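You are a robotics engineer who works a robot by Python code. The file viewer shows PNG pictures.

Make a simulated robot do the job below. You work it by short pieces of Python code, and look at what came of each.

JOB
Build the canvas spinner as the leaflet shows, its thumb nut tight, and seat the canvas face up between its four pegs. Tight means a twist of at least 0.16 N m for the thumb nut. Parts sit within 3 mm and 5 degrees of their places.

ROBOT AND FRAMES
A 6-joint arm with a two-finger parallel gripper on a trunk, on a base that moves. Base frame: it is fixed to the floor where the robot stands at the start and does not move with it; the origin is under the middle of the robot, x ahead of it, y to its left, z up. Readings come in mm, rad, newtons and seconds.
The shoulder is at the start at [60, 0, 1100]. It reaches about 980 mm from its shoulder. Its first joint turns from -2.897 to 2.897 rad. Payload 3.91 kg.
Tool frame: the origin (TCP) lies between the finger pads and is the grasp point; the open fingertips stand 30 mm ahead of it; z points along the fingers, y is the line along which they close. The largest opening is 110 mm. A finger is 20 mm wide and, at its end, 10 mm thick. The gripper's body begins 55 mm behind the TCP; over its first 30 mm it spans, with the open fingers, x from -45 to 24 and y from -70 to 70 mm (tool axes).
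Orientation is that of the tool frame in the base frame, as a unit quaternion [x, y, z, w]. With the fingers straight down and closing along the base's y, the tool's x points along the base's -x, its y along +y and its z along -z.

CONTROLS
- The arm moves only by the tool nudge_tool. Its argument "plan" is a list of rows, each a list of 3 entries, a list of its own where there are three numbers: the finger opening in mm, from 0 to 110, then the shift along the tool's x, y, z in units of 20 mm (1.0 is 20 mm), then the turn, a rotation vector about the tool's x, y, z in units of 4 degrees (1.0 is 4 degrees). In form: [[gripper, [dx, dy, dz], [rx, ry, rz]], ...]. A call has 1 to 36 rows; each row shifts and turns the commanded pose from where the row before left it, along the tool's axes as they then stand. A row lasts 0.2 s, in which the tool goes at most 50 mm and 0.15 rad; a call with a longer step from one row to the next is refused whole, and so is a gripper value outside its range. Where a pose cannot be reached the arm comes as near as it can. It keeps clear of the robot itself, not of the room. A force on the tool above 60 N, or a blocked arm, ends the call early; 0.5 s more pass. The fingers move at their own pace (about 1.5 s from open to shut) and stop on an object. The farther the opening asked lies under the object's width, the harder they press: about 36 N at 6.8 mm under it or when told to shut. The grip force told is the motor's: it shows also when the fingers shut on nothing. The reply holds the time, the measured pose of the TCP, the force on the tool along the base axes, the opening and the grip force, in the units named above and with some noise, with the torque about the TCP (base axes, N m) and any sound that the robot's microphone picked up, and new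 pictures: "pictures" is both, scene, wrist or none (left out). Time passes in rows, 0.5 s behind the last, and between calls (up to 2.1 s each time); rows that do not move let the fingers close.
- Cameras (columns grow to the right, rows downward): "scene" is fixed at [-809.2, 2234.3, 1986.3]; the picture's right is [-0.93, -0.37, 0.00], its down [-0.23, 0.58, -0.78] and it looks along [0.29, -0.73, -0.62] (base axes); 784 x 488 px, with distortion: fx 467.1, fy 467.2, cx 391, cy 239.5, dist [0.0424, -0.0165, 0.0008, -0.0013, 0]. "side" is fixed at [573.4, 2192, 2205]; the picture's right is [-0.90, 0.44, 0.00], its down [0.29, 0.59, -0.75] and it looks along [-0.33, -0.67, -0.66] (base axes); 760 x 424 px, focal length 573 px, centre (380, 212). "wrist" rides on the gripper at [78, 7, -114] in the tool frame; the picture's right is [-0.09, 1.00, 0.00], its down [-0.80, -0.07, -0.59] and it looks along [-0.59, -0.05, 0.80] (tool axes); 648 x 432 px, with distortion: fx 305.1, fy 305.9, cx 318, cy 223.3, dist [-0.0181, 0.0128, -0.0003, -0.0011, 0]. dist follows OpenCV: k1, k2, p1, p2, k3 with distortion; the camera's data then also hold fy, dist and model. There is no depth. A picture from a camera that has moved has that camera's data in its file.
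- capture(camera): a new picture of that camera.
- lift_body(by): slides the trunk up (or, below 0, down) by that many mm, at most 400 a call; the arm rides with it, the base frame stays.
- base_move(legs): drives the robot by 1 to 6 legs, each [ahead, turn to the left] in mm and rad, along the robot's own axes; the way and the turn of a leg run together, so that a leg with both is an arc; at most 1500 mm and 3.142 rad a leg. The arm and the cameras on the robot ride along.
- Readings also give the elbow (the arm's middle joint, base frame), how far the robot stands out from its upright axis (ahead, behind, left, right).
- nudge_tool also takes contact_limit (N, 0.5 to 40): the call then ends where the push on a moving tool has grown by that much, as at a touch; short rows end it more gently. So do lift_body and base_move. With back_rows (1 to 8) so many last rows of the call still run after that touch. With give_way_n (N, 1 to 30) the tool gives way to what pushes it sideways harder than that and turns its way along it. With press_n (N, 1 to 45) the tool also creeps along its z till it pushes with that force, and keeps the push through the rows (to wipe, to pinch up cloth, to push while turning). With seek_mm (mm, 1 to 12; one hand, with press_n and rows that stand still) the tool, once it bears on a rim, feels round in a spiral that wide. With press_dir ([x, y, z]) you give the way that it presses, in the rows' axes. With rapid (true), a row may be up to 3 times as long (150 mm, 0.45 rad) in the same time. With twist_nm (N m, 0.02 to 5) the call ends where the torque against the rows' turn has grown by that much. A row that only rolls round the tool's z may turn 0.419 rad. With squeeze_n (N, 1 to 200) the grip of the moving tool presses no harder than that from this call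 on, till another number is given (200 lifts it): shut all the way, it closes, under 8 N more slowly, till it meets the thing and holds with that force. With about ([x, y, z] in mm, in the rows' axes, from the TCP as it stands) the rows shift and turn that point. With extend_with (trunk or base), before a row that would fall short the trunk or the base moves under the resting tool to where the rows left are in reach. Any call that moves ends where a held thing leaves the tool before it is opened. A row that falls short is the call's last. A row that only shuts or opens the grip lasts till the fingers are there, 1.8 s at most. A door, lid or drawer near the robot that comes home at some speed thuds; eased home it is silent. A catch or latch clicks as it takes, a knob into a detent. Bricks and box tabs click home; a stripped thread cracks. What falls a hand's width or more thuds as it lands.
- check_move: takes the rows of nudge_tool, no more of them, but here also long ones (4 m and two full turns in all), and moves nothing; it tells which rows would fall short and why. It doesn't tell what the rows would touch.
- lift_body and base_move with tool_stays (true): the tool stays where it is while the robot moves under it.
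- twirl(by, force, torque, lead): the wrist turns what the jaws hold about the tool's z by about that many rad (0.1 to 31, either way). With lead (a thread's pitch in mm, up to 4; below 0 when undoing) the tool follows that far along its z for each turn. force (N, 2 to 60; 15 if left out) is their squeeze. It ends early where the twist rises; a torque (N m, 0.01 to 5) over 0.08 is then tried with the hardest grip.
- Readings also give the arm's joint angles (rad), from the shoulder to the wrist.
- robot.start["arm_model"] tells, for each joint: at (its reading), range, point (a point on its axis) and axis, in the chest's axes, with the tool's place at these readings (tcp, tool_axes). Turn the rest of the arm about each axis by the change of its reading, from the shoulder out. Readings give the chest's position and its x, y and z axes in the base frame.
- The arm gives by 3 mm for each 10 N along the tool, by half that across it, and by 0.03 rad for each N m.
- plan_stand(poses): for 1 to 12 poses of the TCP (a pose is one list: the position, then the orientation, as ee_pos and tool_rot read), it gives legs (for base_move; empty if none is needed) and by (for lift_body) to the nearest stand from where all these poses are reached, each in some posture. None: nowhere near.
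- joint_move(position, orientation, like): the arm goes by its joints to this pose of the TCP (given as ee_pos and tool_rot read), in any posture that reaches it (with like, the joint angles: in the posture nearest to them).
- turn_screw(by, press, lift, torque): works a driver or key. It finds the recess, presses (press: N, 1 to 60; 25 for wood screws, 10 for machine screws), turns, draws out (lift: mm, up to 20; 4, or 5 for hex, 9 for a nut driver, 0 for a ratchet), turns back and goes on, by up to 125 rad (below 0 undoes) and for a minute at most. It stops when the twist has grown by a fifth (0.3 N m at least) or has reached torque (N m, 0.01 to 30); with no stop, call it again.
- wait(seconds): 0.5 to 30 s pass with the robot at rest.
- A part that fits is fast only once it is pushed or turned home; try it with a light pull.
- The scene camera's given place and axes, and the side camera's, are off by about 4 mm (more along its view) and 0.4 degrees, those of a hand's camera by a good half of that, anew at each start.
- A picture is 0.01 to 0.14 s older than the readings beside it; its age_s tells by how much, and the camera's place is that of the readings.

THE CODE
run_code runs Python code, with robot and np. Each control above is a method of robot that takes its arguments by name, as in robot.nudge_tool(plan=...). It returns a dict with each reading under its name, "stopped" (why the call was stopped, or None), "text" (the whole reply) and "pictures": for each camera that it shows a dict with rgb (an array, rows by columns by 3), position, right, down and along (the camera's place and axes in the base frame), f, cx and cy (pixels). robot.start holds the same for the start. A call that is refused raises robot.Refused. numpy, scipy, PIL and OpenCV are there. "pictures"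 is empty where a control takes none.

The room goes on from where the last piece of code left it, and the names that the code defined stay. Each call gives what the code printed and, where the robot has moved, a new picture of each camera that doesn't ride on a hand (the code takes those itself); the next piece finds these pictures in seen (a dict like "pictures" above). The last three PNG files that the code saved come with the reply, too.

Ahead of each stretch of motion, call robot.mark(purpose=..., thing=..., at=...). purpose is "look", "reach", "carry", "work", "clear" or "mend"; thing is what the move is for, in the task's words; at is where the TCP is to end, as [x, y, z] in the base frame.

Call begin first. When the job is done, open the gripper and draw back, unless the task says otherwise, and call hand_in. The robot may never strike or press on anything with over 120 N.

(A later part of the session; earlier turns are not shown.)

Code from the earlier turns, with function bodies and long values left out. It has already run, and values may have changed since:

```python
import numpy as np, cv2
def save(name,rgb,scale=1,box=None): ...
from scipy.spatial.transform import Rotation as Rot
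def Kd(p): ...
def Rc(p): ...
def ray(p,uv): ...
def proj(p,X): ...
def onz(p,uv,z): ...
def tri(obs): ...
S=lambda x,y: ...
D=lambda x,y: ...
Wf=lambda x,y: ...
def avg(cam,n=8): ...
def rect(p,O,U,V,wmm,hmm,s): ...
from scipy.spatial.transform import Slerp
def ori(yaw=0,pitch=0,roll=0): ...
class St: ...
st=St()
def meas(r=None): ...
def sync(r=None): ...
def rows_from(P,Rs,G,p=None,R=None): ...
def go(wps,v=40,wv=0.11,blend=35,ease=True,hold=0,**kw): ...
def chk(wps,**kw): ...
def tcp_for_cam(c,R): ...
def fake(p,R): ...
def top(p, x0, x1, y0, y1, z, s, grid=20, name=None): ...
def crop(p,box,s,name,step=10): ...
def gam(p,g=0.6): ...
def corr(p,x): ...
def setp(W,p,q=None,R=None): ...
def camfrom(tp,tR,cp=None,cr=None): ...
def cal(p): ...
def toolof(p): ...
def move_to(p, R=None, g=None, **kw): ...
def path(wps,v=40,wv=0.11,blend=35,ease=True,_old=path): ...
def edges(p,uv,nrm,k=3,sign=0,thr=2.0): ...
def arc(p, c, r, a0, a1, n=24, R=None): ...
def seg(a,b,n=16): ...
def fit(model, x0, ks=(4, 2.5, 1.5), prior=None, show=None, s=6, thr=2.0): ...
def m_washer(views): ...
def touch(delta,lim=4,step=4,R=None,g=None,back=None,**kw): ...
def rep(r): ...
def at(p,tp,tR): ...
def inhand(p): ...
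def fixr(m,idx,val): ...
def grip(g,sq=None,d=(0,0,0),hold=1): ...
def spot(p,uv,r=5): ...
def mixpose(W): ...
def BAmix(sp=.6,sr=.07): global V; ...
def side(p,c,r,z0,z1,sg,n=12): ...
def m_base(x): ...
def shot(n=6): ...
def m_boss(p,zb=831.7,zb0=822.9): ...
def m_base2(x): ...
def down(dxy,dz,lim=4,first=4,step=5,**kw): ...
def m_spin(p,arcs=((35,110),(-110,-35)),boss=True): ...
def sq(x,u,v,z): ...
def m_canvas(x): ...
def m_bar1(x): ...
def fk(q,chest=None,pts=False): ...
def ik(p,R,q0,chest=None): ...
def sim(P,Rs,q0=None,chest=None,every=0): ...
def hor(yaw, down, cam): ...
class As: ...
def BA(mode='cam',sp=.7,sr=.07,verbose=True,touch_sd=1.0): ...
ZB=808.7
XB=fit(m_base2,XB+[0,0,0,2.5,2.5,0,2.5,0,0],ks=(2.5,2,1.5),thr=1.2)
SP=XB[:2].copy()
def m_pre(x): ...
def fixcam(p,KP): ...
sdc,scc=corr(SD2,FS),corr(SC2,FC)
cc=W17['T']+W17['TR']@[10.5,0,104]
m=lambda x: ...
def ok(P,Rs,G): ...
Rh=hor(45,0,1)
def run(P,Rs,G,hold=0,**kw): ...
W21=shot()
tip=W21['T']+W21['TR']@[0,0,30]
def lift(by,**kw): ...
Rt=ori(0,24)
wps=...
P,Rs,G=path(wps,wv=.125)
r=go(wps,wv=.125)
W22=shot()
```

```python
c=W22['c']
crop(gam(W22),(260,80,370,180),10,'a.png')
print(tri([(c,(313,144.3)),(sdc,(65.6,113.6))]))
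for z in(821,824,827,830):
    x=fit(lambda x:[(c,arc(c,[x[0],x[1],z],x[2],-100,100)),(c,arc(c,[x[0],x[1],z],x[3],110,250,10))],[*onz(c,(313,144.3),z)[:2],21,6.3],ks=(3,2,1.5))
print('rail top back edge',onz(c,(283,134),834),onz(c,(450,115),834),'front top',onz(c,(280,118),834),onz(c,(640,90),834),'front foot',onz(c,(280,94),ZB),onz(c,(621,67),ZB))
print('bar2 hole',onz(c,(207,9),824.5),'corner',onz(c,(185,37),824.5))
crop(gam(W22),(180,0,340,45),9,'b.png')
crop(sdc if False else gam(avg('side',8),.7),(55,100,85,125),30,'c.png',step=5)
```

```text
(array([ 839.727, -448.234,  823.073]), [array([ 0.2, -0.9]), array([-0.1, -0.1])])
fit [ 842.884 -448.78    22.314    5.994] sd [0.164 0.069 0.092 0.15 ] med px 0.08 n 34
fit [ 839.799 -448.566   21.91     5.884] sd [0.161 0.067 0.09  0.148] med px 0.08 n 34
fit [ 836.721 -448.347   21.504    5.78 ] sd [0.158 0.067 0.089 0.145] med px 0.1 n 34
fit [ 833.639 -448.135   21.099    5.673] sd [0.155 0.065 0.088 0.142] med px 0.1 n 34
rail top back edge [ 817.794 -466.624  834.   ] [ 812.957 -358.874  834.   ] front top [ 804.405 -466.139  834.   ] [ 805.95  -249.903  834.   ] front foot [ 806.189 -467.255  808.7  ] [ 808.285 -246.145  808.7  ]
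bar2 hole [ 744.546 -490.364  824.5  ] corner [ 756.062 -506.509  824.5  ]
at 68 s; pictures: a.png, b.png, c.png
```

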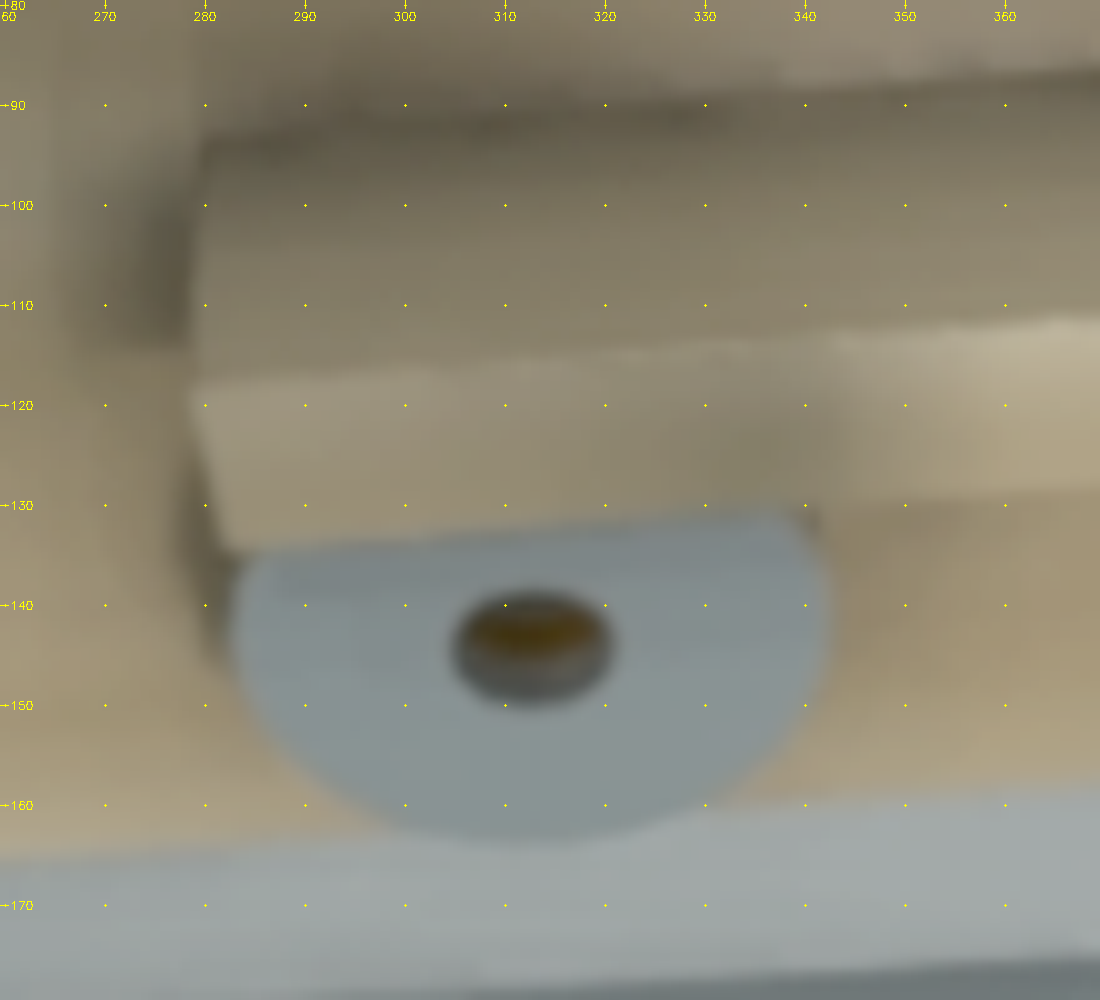

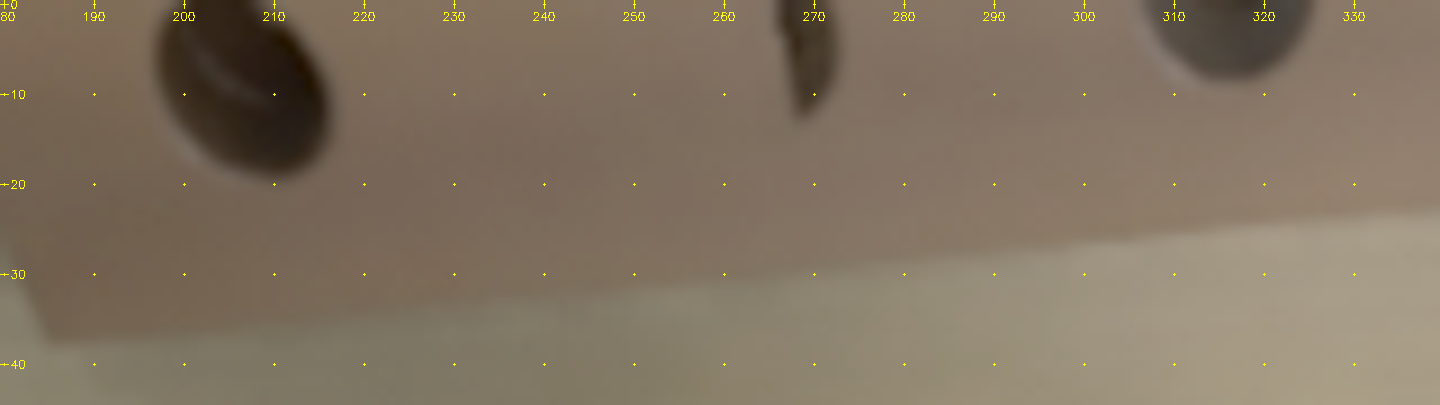

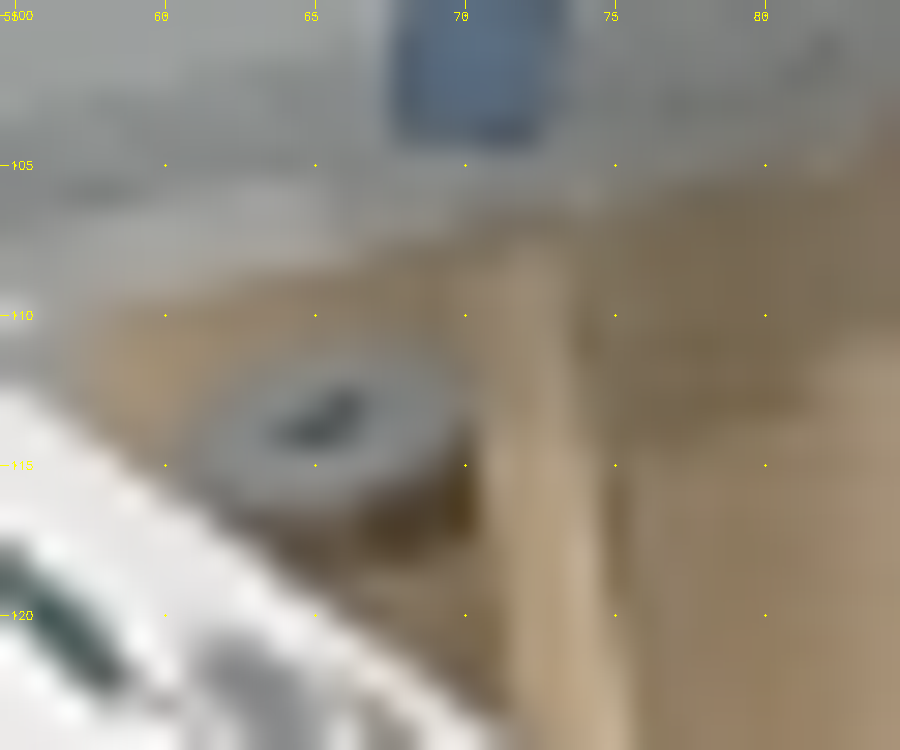

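```python
TGb=np.array([832.2,-448.7,841.4]); tg=TGb-st.off
r=go([(tg+[-2,0,40],Rt,60),(tg+[0,0,17],Rt,60)],v=25)
W23=shot(); save('w.png',gam(W23)['rgb'],2); c=W23['c']
for z in(821,823):
    x=fit(lambda x:[(c,arc(c,[x[0],x[1],z],x[2],-60,60)),(c,arc(c,[x[0],x[1],z],x[3],-180,180,20))],[841.5,-448.7,22,6.2],ks=(5,3,2,1.5),show='a.png')
```

```text
t 69.2 stop None 
 pos [ 832.8 -448.2  857.7] cmd [ 832.182 -446.876  859.456] err [ 0.6 -1.3 -1.8] rot err [-0.2   0.1  -0.16] F [0.6, -0.4, -0.1] T [0.01, -0.01, 0.03] w 60.0 gf 0.1 q [0.63, 1.391, 0.0, 0.546, 0.311, 0.881, -0.789]
tool [ 832.142 -448.644  858.329] off [-0.04  -1.768 -1.127] rot off [-0.223  0.04  -0.18 ]
fit [ 843.535 -449.476   22.295    6.235] sd [0.072 0.053 0.082 0.048] med px 0.06 n 44
fit [ 841.186 -449.276   21.887    6.121] sd [0.071 0.052 0.081 0.047] med px 0.06 n 44
at 69 s; pictures: scene, side, w.png, a.png
```

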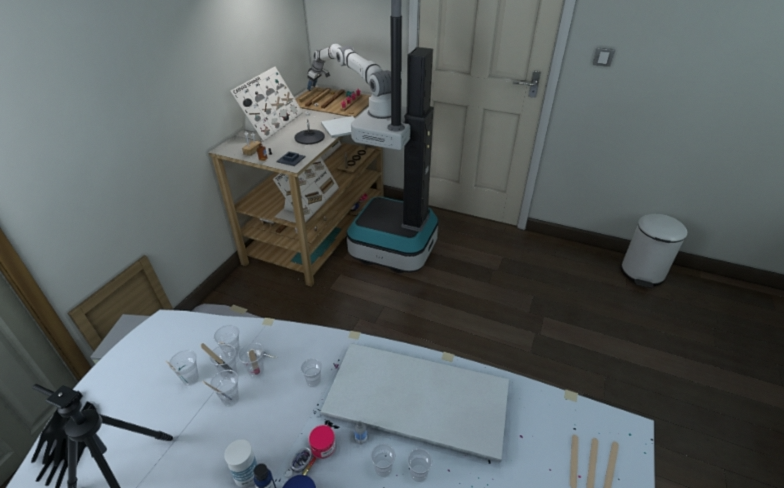

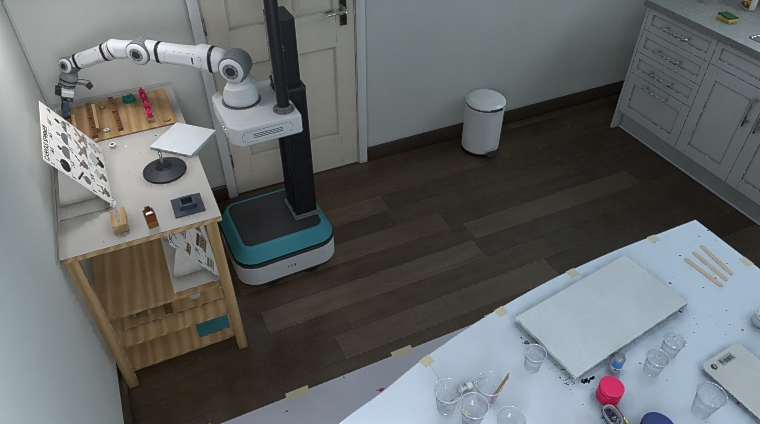

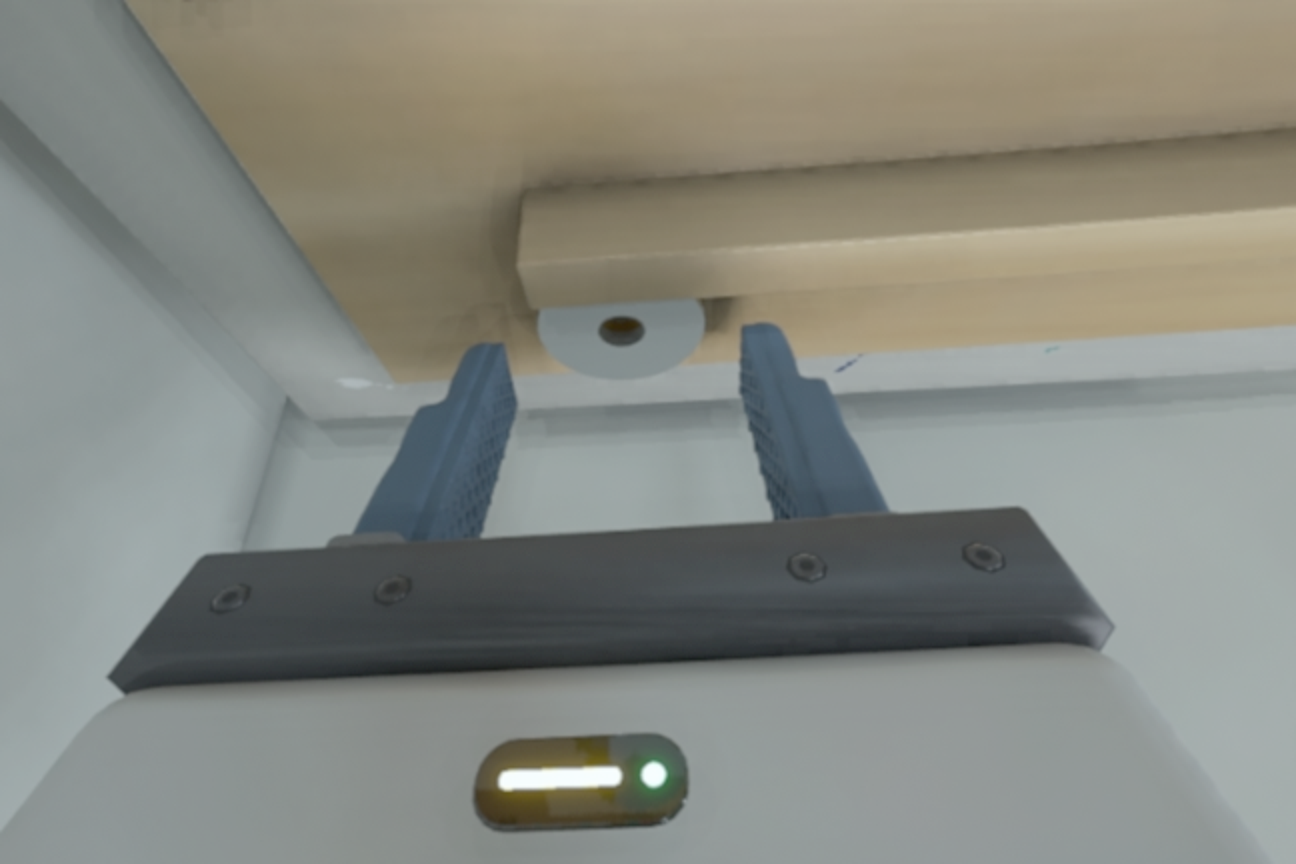

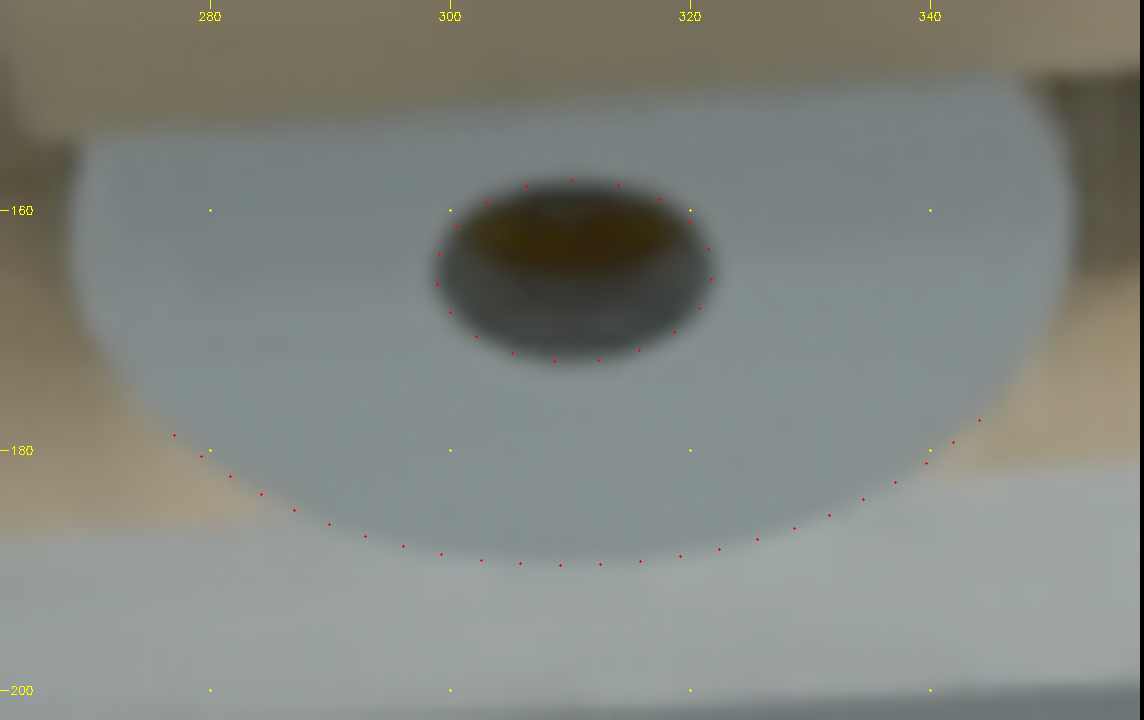

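```python
r=down((0.5,-0.6),16.8,lim=4,first=4,step=4)
if r['stopped']: r=grip(0,22,d=(0,0,0.5),hold=4)
else: r=grip(0,22,hold=4)
W24=shot(); save('w.png',gam(W24)['rgb'],2)
```

```text
t 70.5 stop None 
 pos [ 832.  -448.5  843.5] cmd [ 832.682 -447.476  842.656] err [-0.7 -1.   0.8] rot err [-0.06  0.1  -0.25] F [0.2, 0.2, -0.3] T [-0.01, 0.02, 0.03] w 60.0 gf 0.0 q [0.63, 1.429, 0.0, 0.506, 0.311, 0.883, -0.787]
t 72.5 stop None 
 pos [ 831.9 -448.3  843.5] cmd [ 832.682 -447.476  842.656] err [-0.8 -0.8  0.8] rot err [-0.09  0.1  -0.14] F [0.2, 0.5, 1.5] T [0.02, 0.0, -0.03] w 41.4 gf 19.8 q [0.63, 1.431, 0.0, 0.503, 0.311, 0.887, -0.785]
   {'mean force': [0.01, 0.14, 0.35]}
tool [ 831.991 -449.429  843.76 ] off [-0.691 -1.953  1.104] rot off [-0.118  0.147 -0.172]
at 73 s; pictures: scene, side, w.png
```

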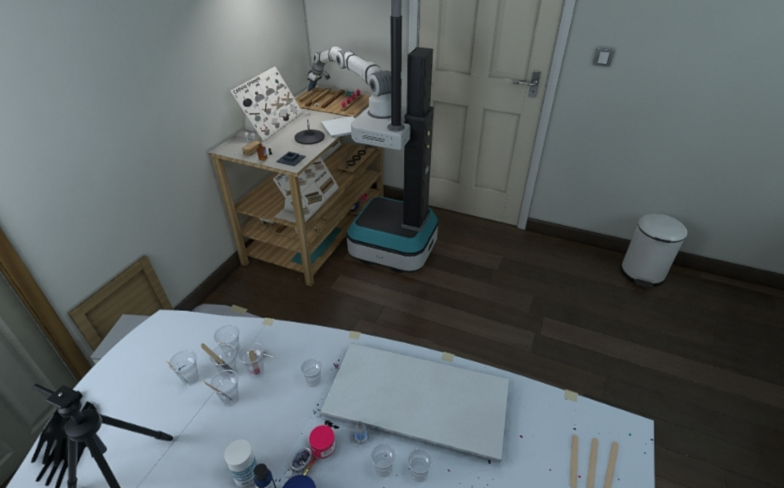

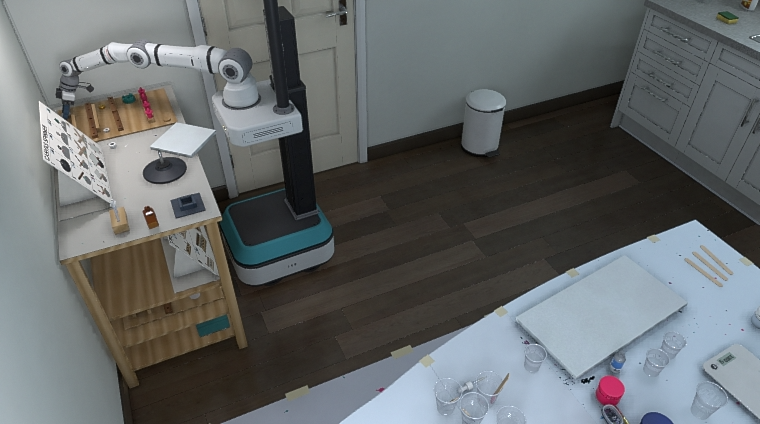

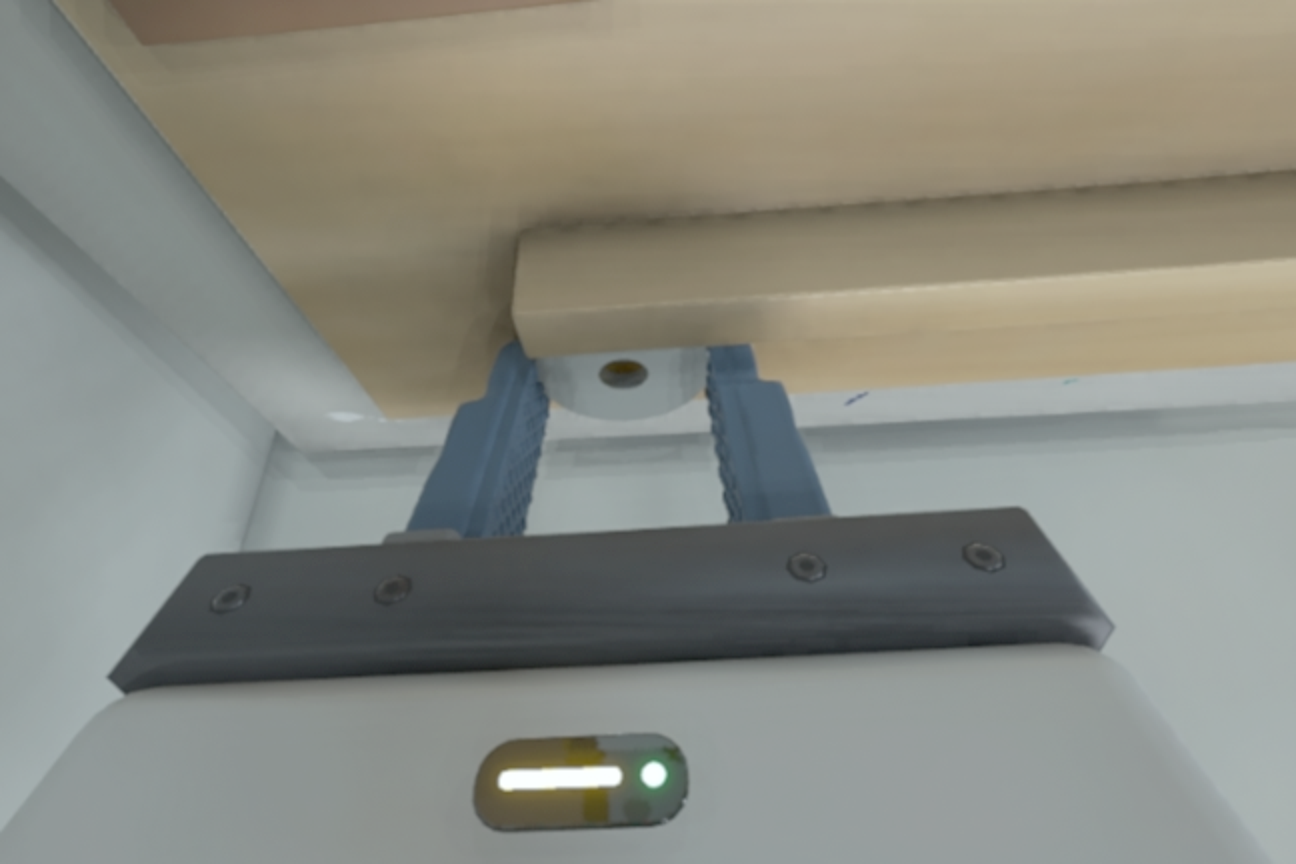

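```python
robot.mark(purpose='carry',thing='bearing onto the spindle',at=[510,153,872])
wps=[(st.p+[2,0,45],None,0),([760,-380,950],None),([560,-20,990],None),([510.5,153.5,975],None),([510.5,153.5,962],None)]
P,Rs,G=path(wps,blend=50); sim(P,Rs)
r=go(wps,blend=50)
W25=shot(); save('w.png',gam(W25)['rgb'],2)
```

```text
rows 22 end q [-0.486  0.31   2.45  -1.541  0.191  1.99 ] margin [2.232 0.628 0.103 1.322 1.116 1.012] max step [0.117 0.159 0.27  0.78  0.106 0.875] min|q6| 0.05 err 0.0001
t 77.7 stop None 
 pos [511.3 155.  962.9] cmd [510.5 153.5 962. ] err [0.8 1.5 0.9] rot err [ 0.14 -0.13 -0.09] F [0.3, 0.5, -0.5] T [-0.03, -0.02, 0.0] w 41.4 gf 19.4 q [-0.487, 0.302, 0.0, 2.452, -1.511, 0.19, 1.96]
tool [510.948 154.872 963.921] off [0.448 1.372 1.921] rot off [ 0.133 -0.076  0.028]
at 78 s; pictures: scene, side, w.png
```

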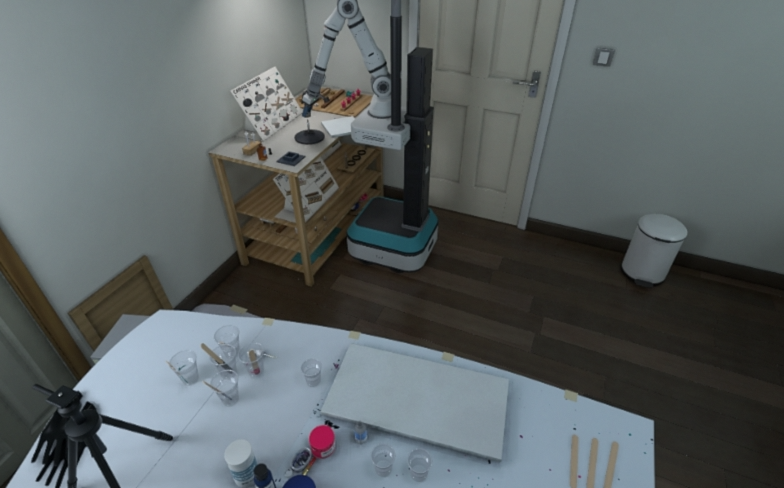

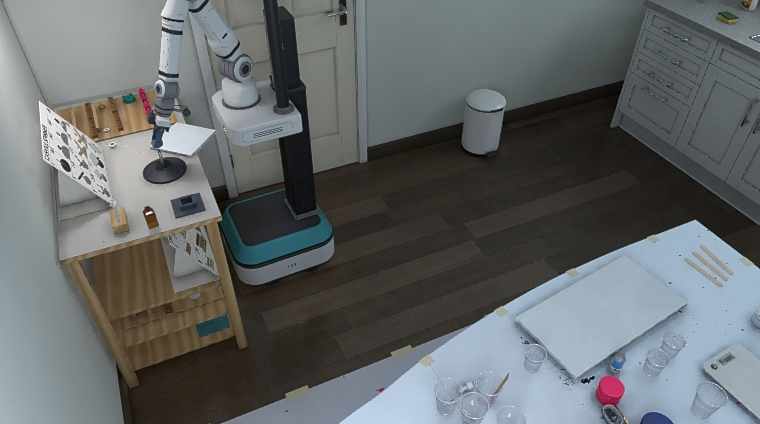

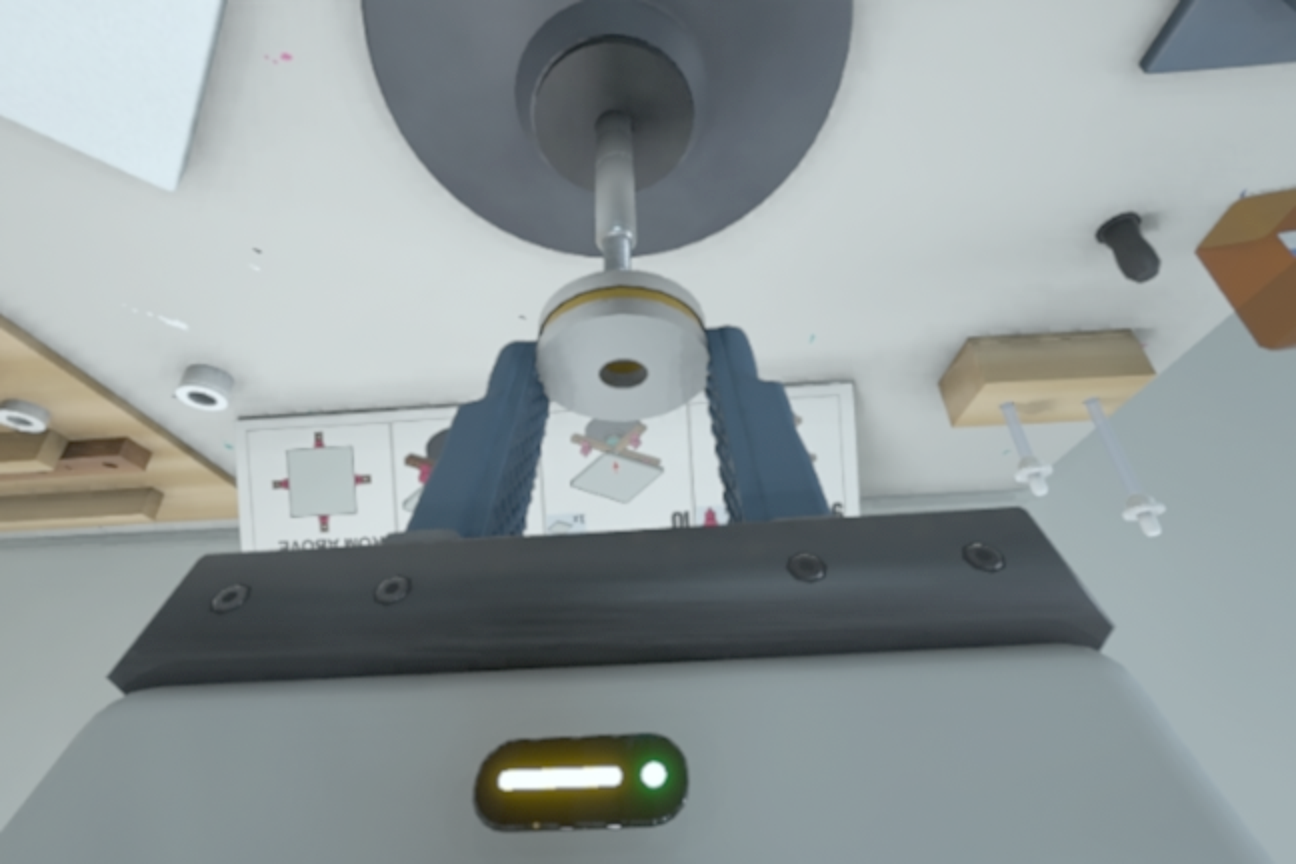

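```python
c=W25['c']
def m_bear(x,r=22):
    R=Rot.from_rotvec([x[5],x[6],0]).as_matrix(); n=R[:,2]
    return [(c,arc(c,x[:3],r,-55,55,R=R)),(c,arc(c,x[:3]-n*x[3],r,115,245,R=R)),(c,arc(c,x[:3],x[4],-180,180,20,R=R)),(c,arc(c,x[:3],r,130,230,R=R))]
xbe=fit(m_bear,[*(W25['T']+[10,0,-21.4]),13,6.2,0,0],ks=(5,3,2,1.5),show='a.png',thr=1.2)
def m_sp2(x):
    cx,cy,R,ze,zb,rb,zb0,rb0,rs=XB
    return [(c,arc(c,[x[0],x[1],ze+x[2]],R,20,95,16)),(c,arc(c,[x[0],x[1],ze+x[2]],R,-95,-20,16)),(c,arc(c,[x[0],x[1],zb0+x[2]],rb0,100,160)),(c,arc(c,[x[0],x[1],zb0+x[2]],rb0,200,260)),
            (c,side(c,x,rs,865,888,1)),(c,side(c,x,rs,865,888,-1))]
xs=fit(m_sp2,[*SP,0],thr=1.2,show='b.png')
print('corr',xs[:2]-xbe[:2])
P,Rs,G=path([(st.p+[0,0,-92],None)],v=8); sim(P,Rs)
```

```text
fit [518.741 154.695 943.601   8.897   6.128   0.001  -0.006] sd [0.444 0.051 0.336 0.109 0.047 0.003 0.004] med px 0.07 n 91
fit [520.576 153.665   0.59 ] sd [0.088 0.033 0.154] med px 0.15 n 101
corr [ 1.835 -1.031]
rows 14 end q [-0.486  0.588  2.447 -2.511  0.328  2.987] margin [2.375 1.471 0.107 0.352 1.679 0.015] max step [0.    0.024 0.003 0.119 0.016 0.121] min|q6| 0.19 err 0.0001
at 78 s; pictures: a.png, b.png
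```

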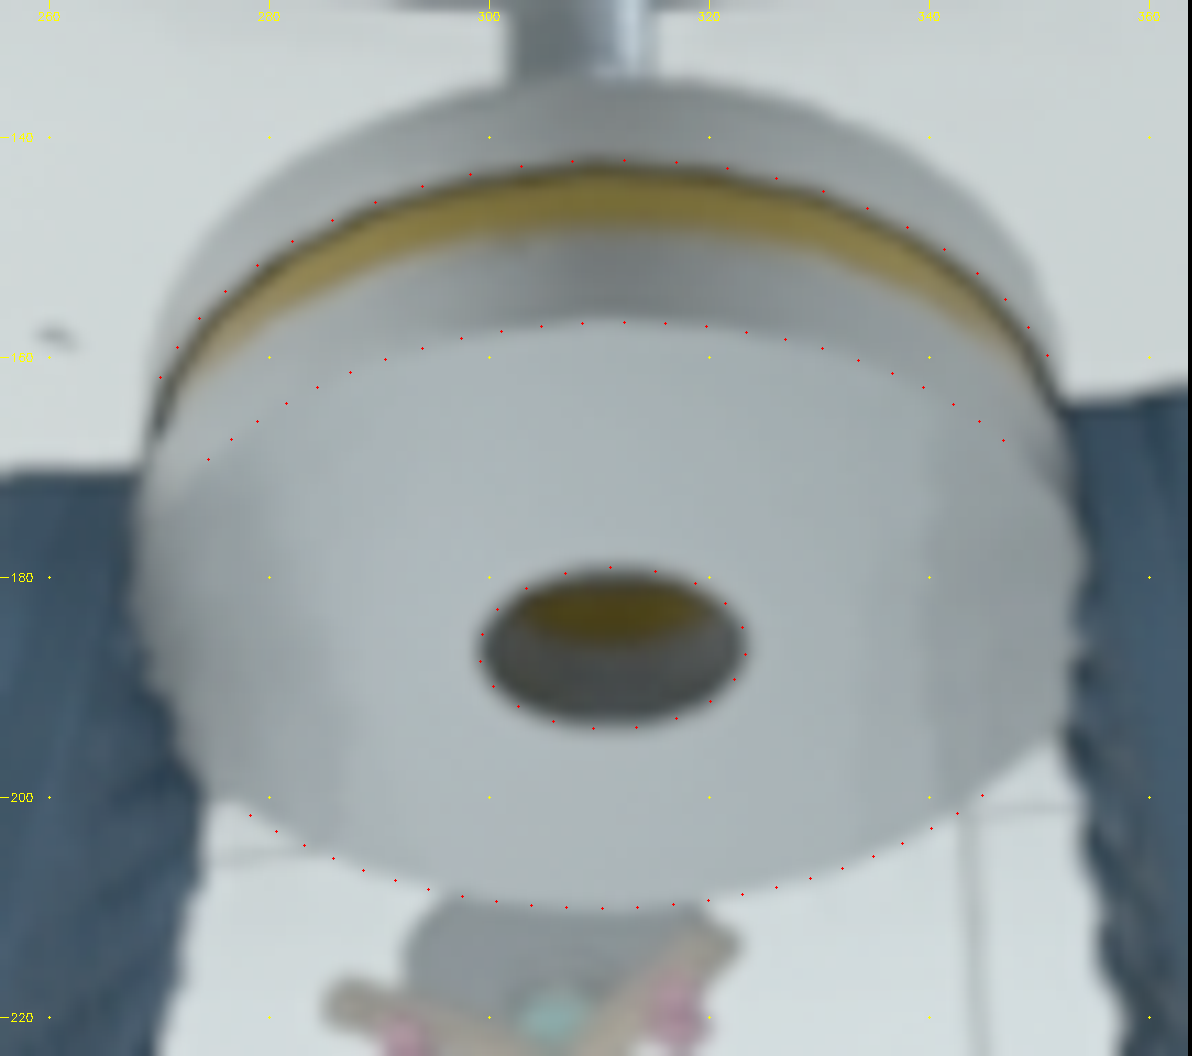

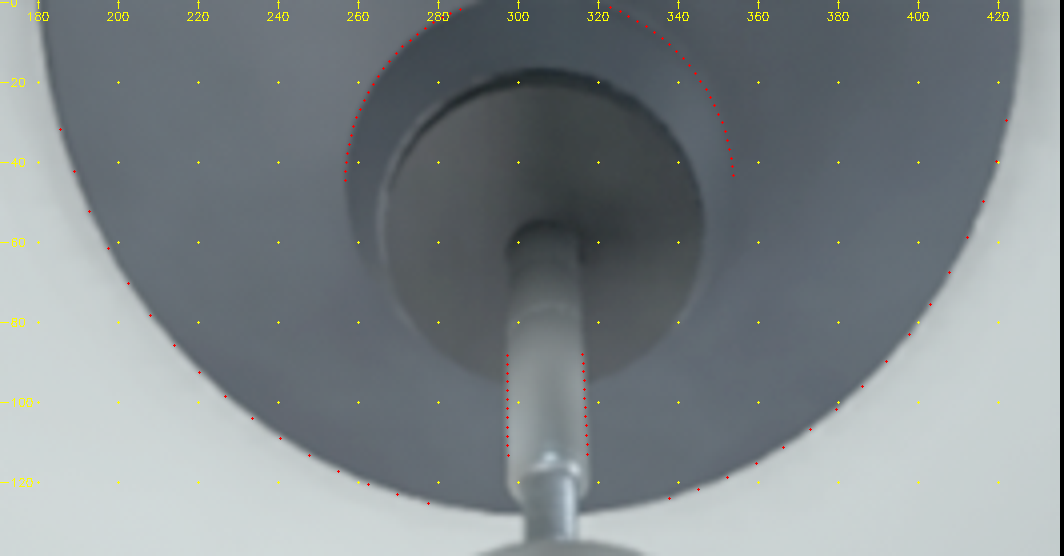

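```python
def m_bear(x,r=22):
    R=Rot.from_rotvec([x[5],x[6],0]).as_matrix(); n=R[:,2]
    return [(c,arc(c,x[:3],r,-55,55,R=R)),(c,arc(c,x[:3]-n*x[3],r,115,245,R=R)),(c,arc(c,x[:3],x[4],-180,180,20,R=R)),(c,arc(c,x[:3],r,130,230,R=R))]
xbe=fit(m_bear,[*xbe[:3],14,6.2,0,0],ks=(2,1.5),thr=1.2)
hb=W25['TR'].T@(xbe[:3]-W25['T']); print('in hand',hb)
Rn=ori(-15,24); aim=np.array([xs[0]-0.4,xs[1],908.3+xs[2]+14+5])
tg=aim-Rn@hb-st.off
P,Rs,G=path([(tg,Rn),(tg-[0,0,78],Rn)],v=10); sim(P,Rs)
r=go([(tg,Rn)],v=12,wv=.09)
W26=shot(); c=W26['c']
xbe=fit(m_bear,[*(W26['T']+W26['TR']@hb),14,6.2,0,0],ks=(2,1.5),thr=1.2)
def m_sp3(x):
    cx,cy,R,ze,zb,rb,zb0,rb0,rs=XB
    return [(c,arc(c,[x[0],x[1],ze+x[2]],R,35,100,16)),(c,arc(c,[x[0],x[1],ze+x[2]],R,-100,-35,16)),(c,arc(c,[x[0],x[1],zb0+x[2]],rb0,100,260)),(c,side(c,x,rs,860,880,1)),(c,side(c,x,rs,860,880,-1))]
xs=fit(m_sp3,[*SP,0],thr=1.2,show='b.png'); print('corr',xs[:2]-xbe[:2])
save('w.png',gam(W26)['rgb'],2)
```

```text
fit [519.327 154.662 943.165  13.935   6.144   0.001  -0.011] sd [0.427 0.05  0.323 0.149 0.048 0.003 0.004] med px 0.09 n 90
in hand [ 0.818 -0.263 22.369]
rows 13 end q [-0.539  0.602  2.404 -2.065  0.338  2.846] margin [2.323 1.457 0.114 0.798 1.669 0.156] max step [0.02  0.027 0.015 0.087 0.041 0.091] min|q6| 0.19 err 0.0
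t 79.2 stop None 
 pos [509.3 153.3 947.5] cmd [511.729 154.708 946.736] err [-2.4 -1.4  0.8] rot err [ 0.05  0.01 -0.14] F [-0.3, -1.0, -0.7] T [-0.02, 0.01, 0.0] w 41.4 gf 19.8 q [-0.532, 0.368, 0.0, 2.417, -1.393, 0.298, 2.136]
tool [510.108 152.133 947.345] off [-1.621 -2.574  0.61 ] rot off [-0.023  0.005 -0.147]
fit [518.795 149.498 926.048  14.322   6.172  -0.008  -0.012] sd [0.423 0.154 0.339 0.164 0.051 0.004 0.004] med px 0.11 n 83
fit [518.975 151.997   0.535] sd [0.086 0.047 0.144] med px 0.16 n 77
corr [0.18  2.499]
at 79 s; pictures: scene, side, b.png, w.png
```

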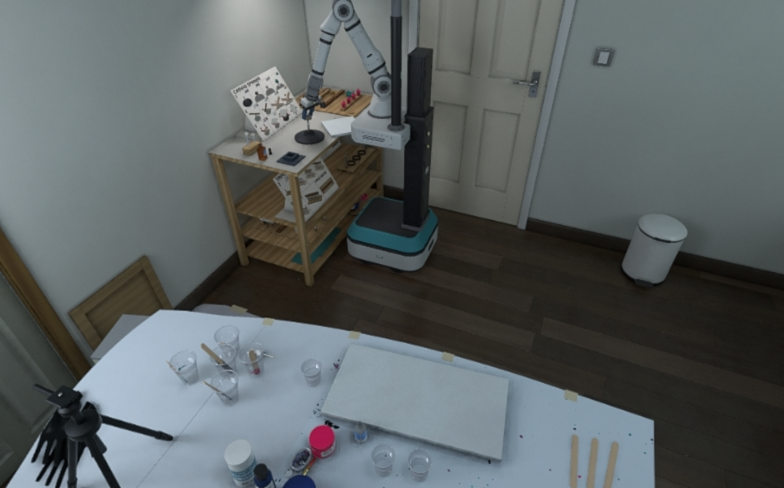

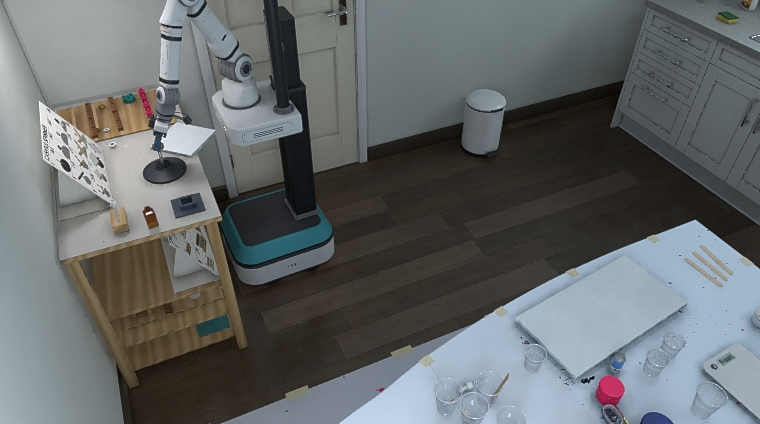

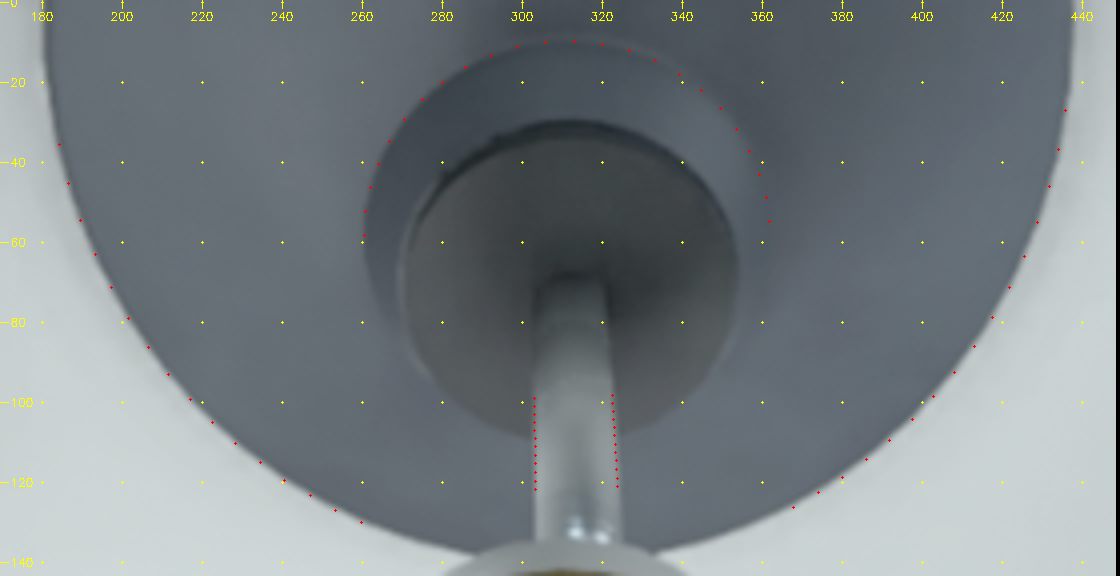

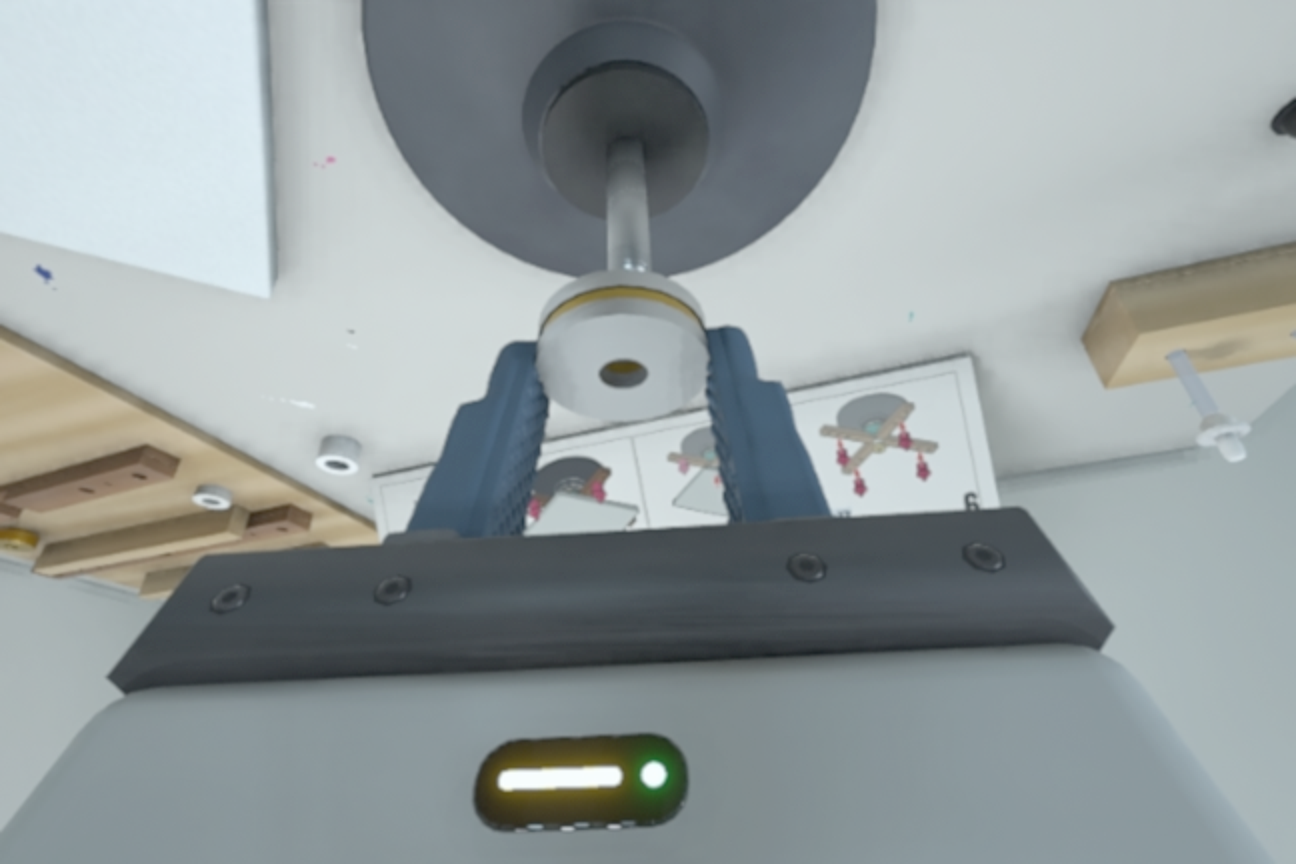

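```python
r=down((0.2,2.3),27,lim=6,first=1.5,step=3.5)
W27=shot(); c=W27['c']
xs=fit(lambda x:m_sp3(x)[:3],[*SP,0],thr=1.2,show='b.png'); print('corr',xs[:2]-(W27['T']+W27['TR']@hb)[:2])
save('w.png',gam(W27)['rgb'],2)
```

```text
t 81.3 stop None 
 pos [511.  156.1 920.5] cmd [511.929 157.008 919.736] err [-0.9 -0.9  0.8] rot err [ 0.01 -0.09 -0.03] F [2.6, -1.8, 0.0] T [-0.06, -0.1, -0.04] w 41.4 gf 19.8 q [-0.541, 0.447, 0.0, 2.417, -1.648, 0.3, 2.41]
tool [510.939 155.985 920.742] off [-0.99  -1.023  1.007] rot off [-0.079 -0.049 -0.08 ]
fit [519.339 153.053   0.993] sd [0.09  0.062 0.126] med px 0.19 n 53
corr [ 0.387 -0.477]
at 81 s; pictures: scene, side, b.png, w.png
```

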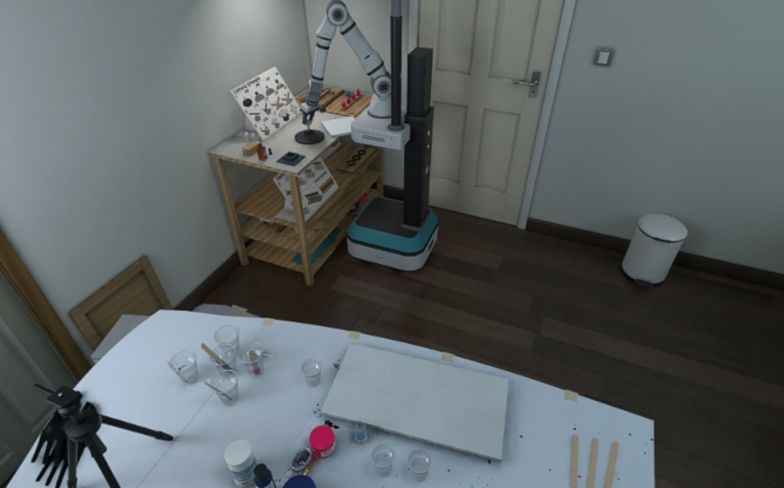

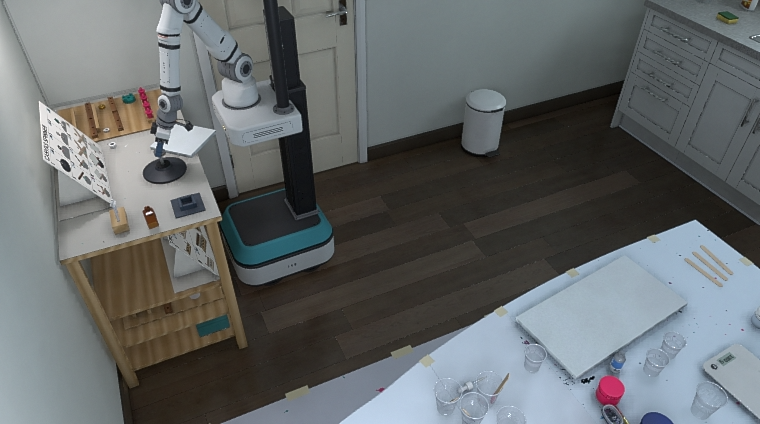

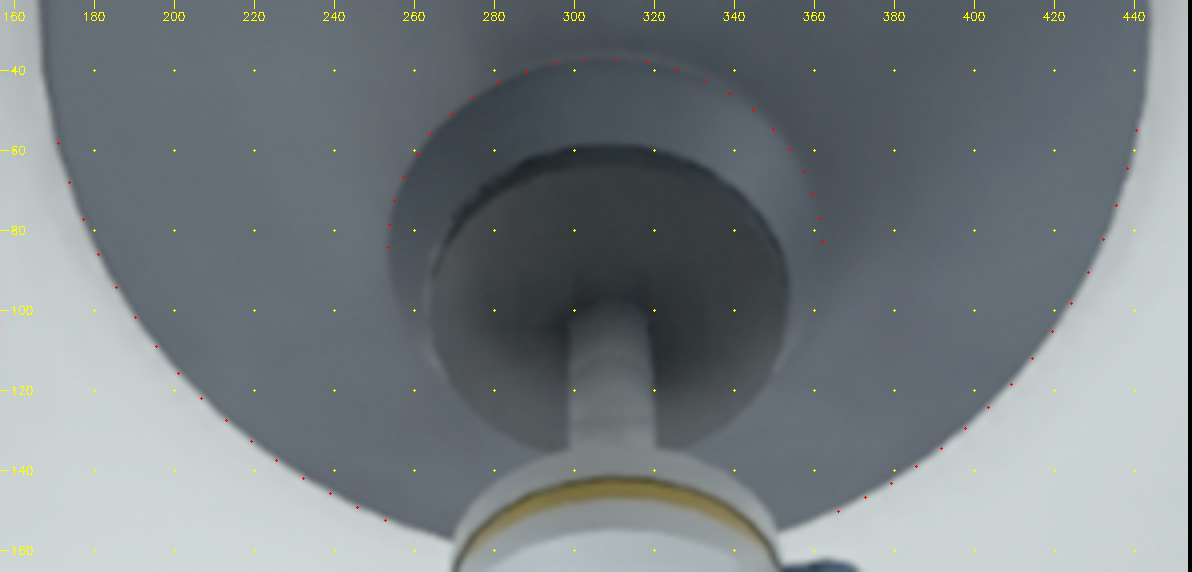

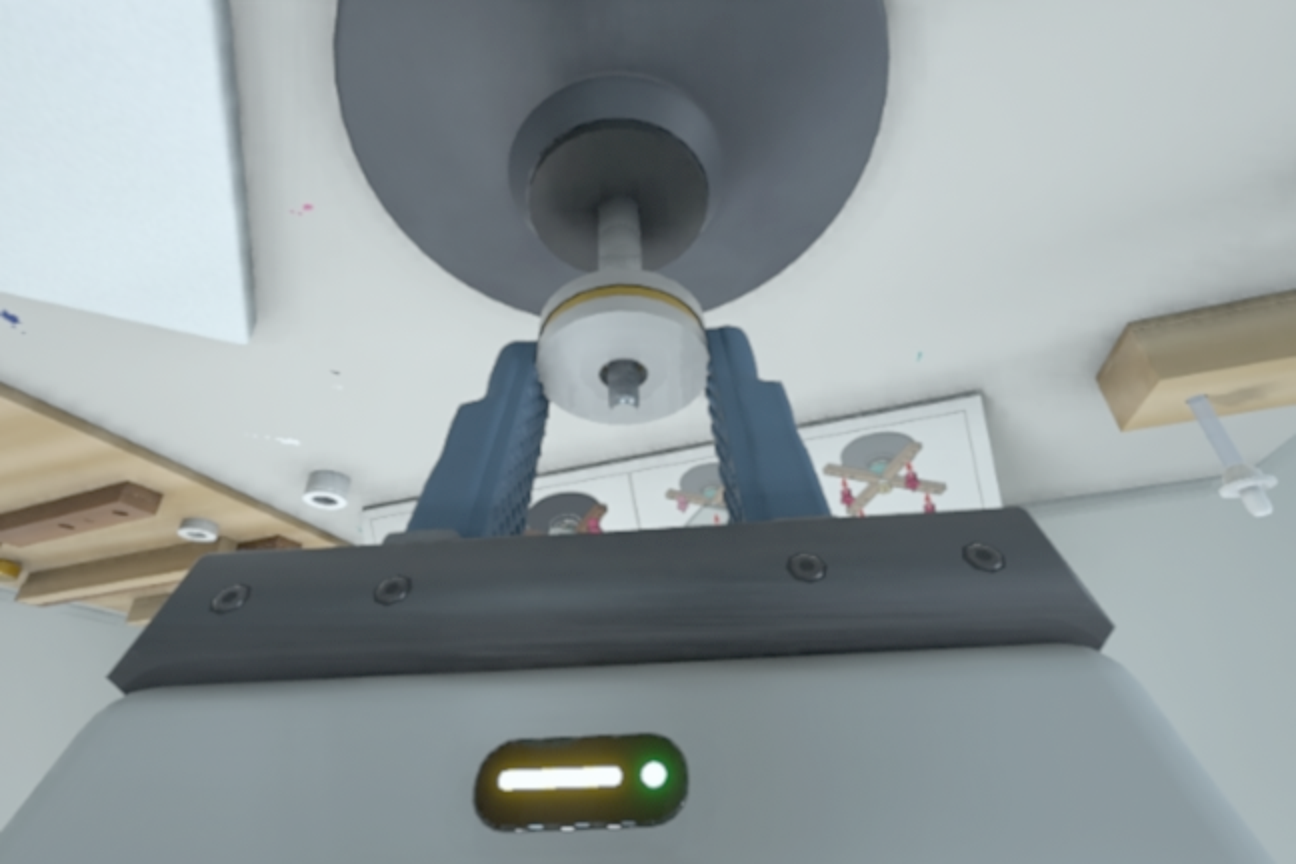

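```python
r=down((0.6,-0.5),50,lim=8,first=1,step=4.5)
W28=shot(); c=W28['c']
xs=fit(lambda x:m_sp3(x)[:3],[*SP,0],thr=1.2); b=(W28['T']+W28['TR']@hb); print('corr',xs[:2]-b[:2],'bearing bottom over boss',b[2]-14-XB[4]-xs[2])
save('w.png',gam(W28)['rgb'],2)
```

```text
t 84.2 stop None 
 pos [512.9 155.3 870.4] cmd [512.529 156.508 869.736] err [ 0.4 -1.2  0.7] rot err [ 0.1  -0.24 -0.01] F [0.9, 1.3, 4.6] T [-0.01, -0.05, 0.04] w 41.4 gf 19.6 q [-0.536, 0.595, 0.0, 2.403, -2.054, 0.337, 2.833]
tool [513.205 155.055 870.484] off [ 0.676 -1.452  0.748] rot off [ 0.06  -0.163  0.039]
fit [520.521 152.846   0.013] sd [0.084 0.052 0.085] med px 0.17 n 52
corr [-0.743  0.179] bearing bottom over boss 1.5768920079537856
at 84 s; pictures: scene, side, w.png
```

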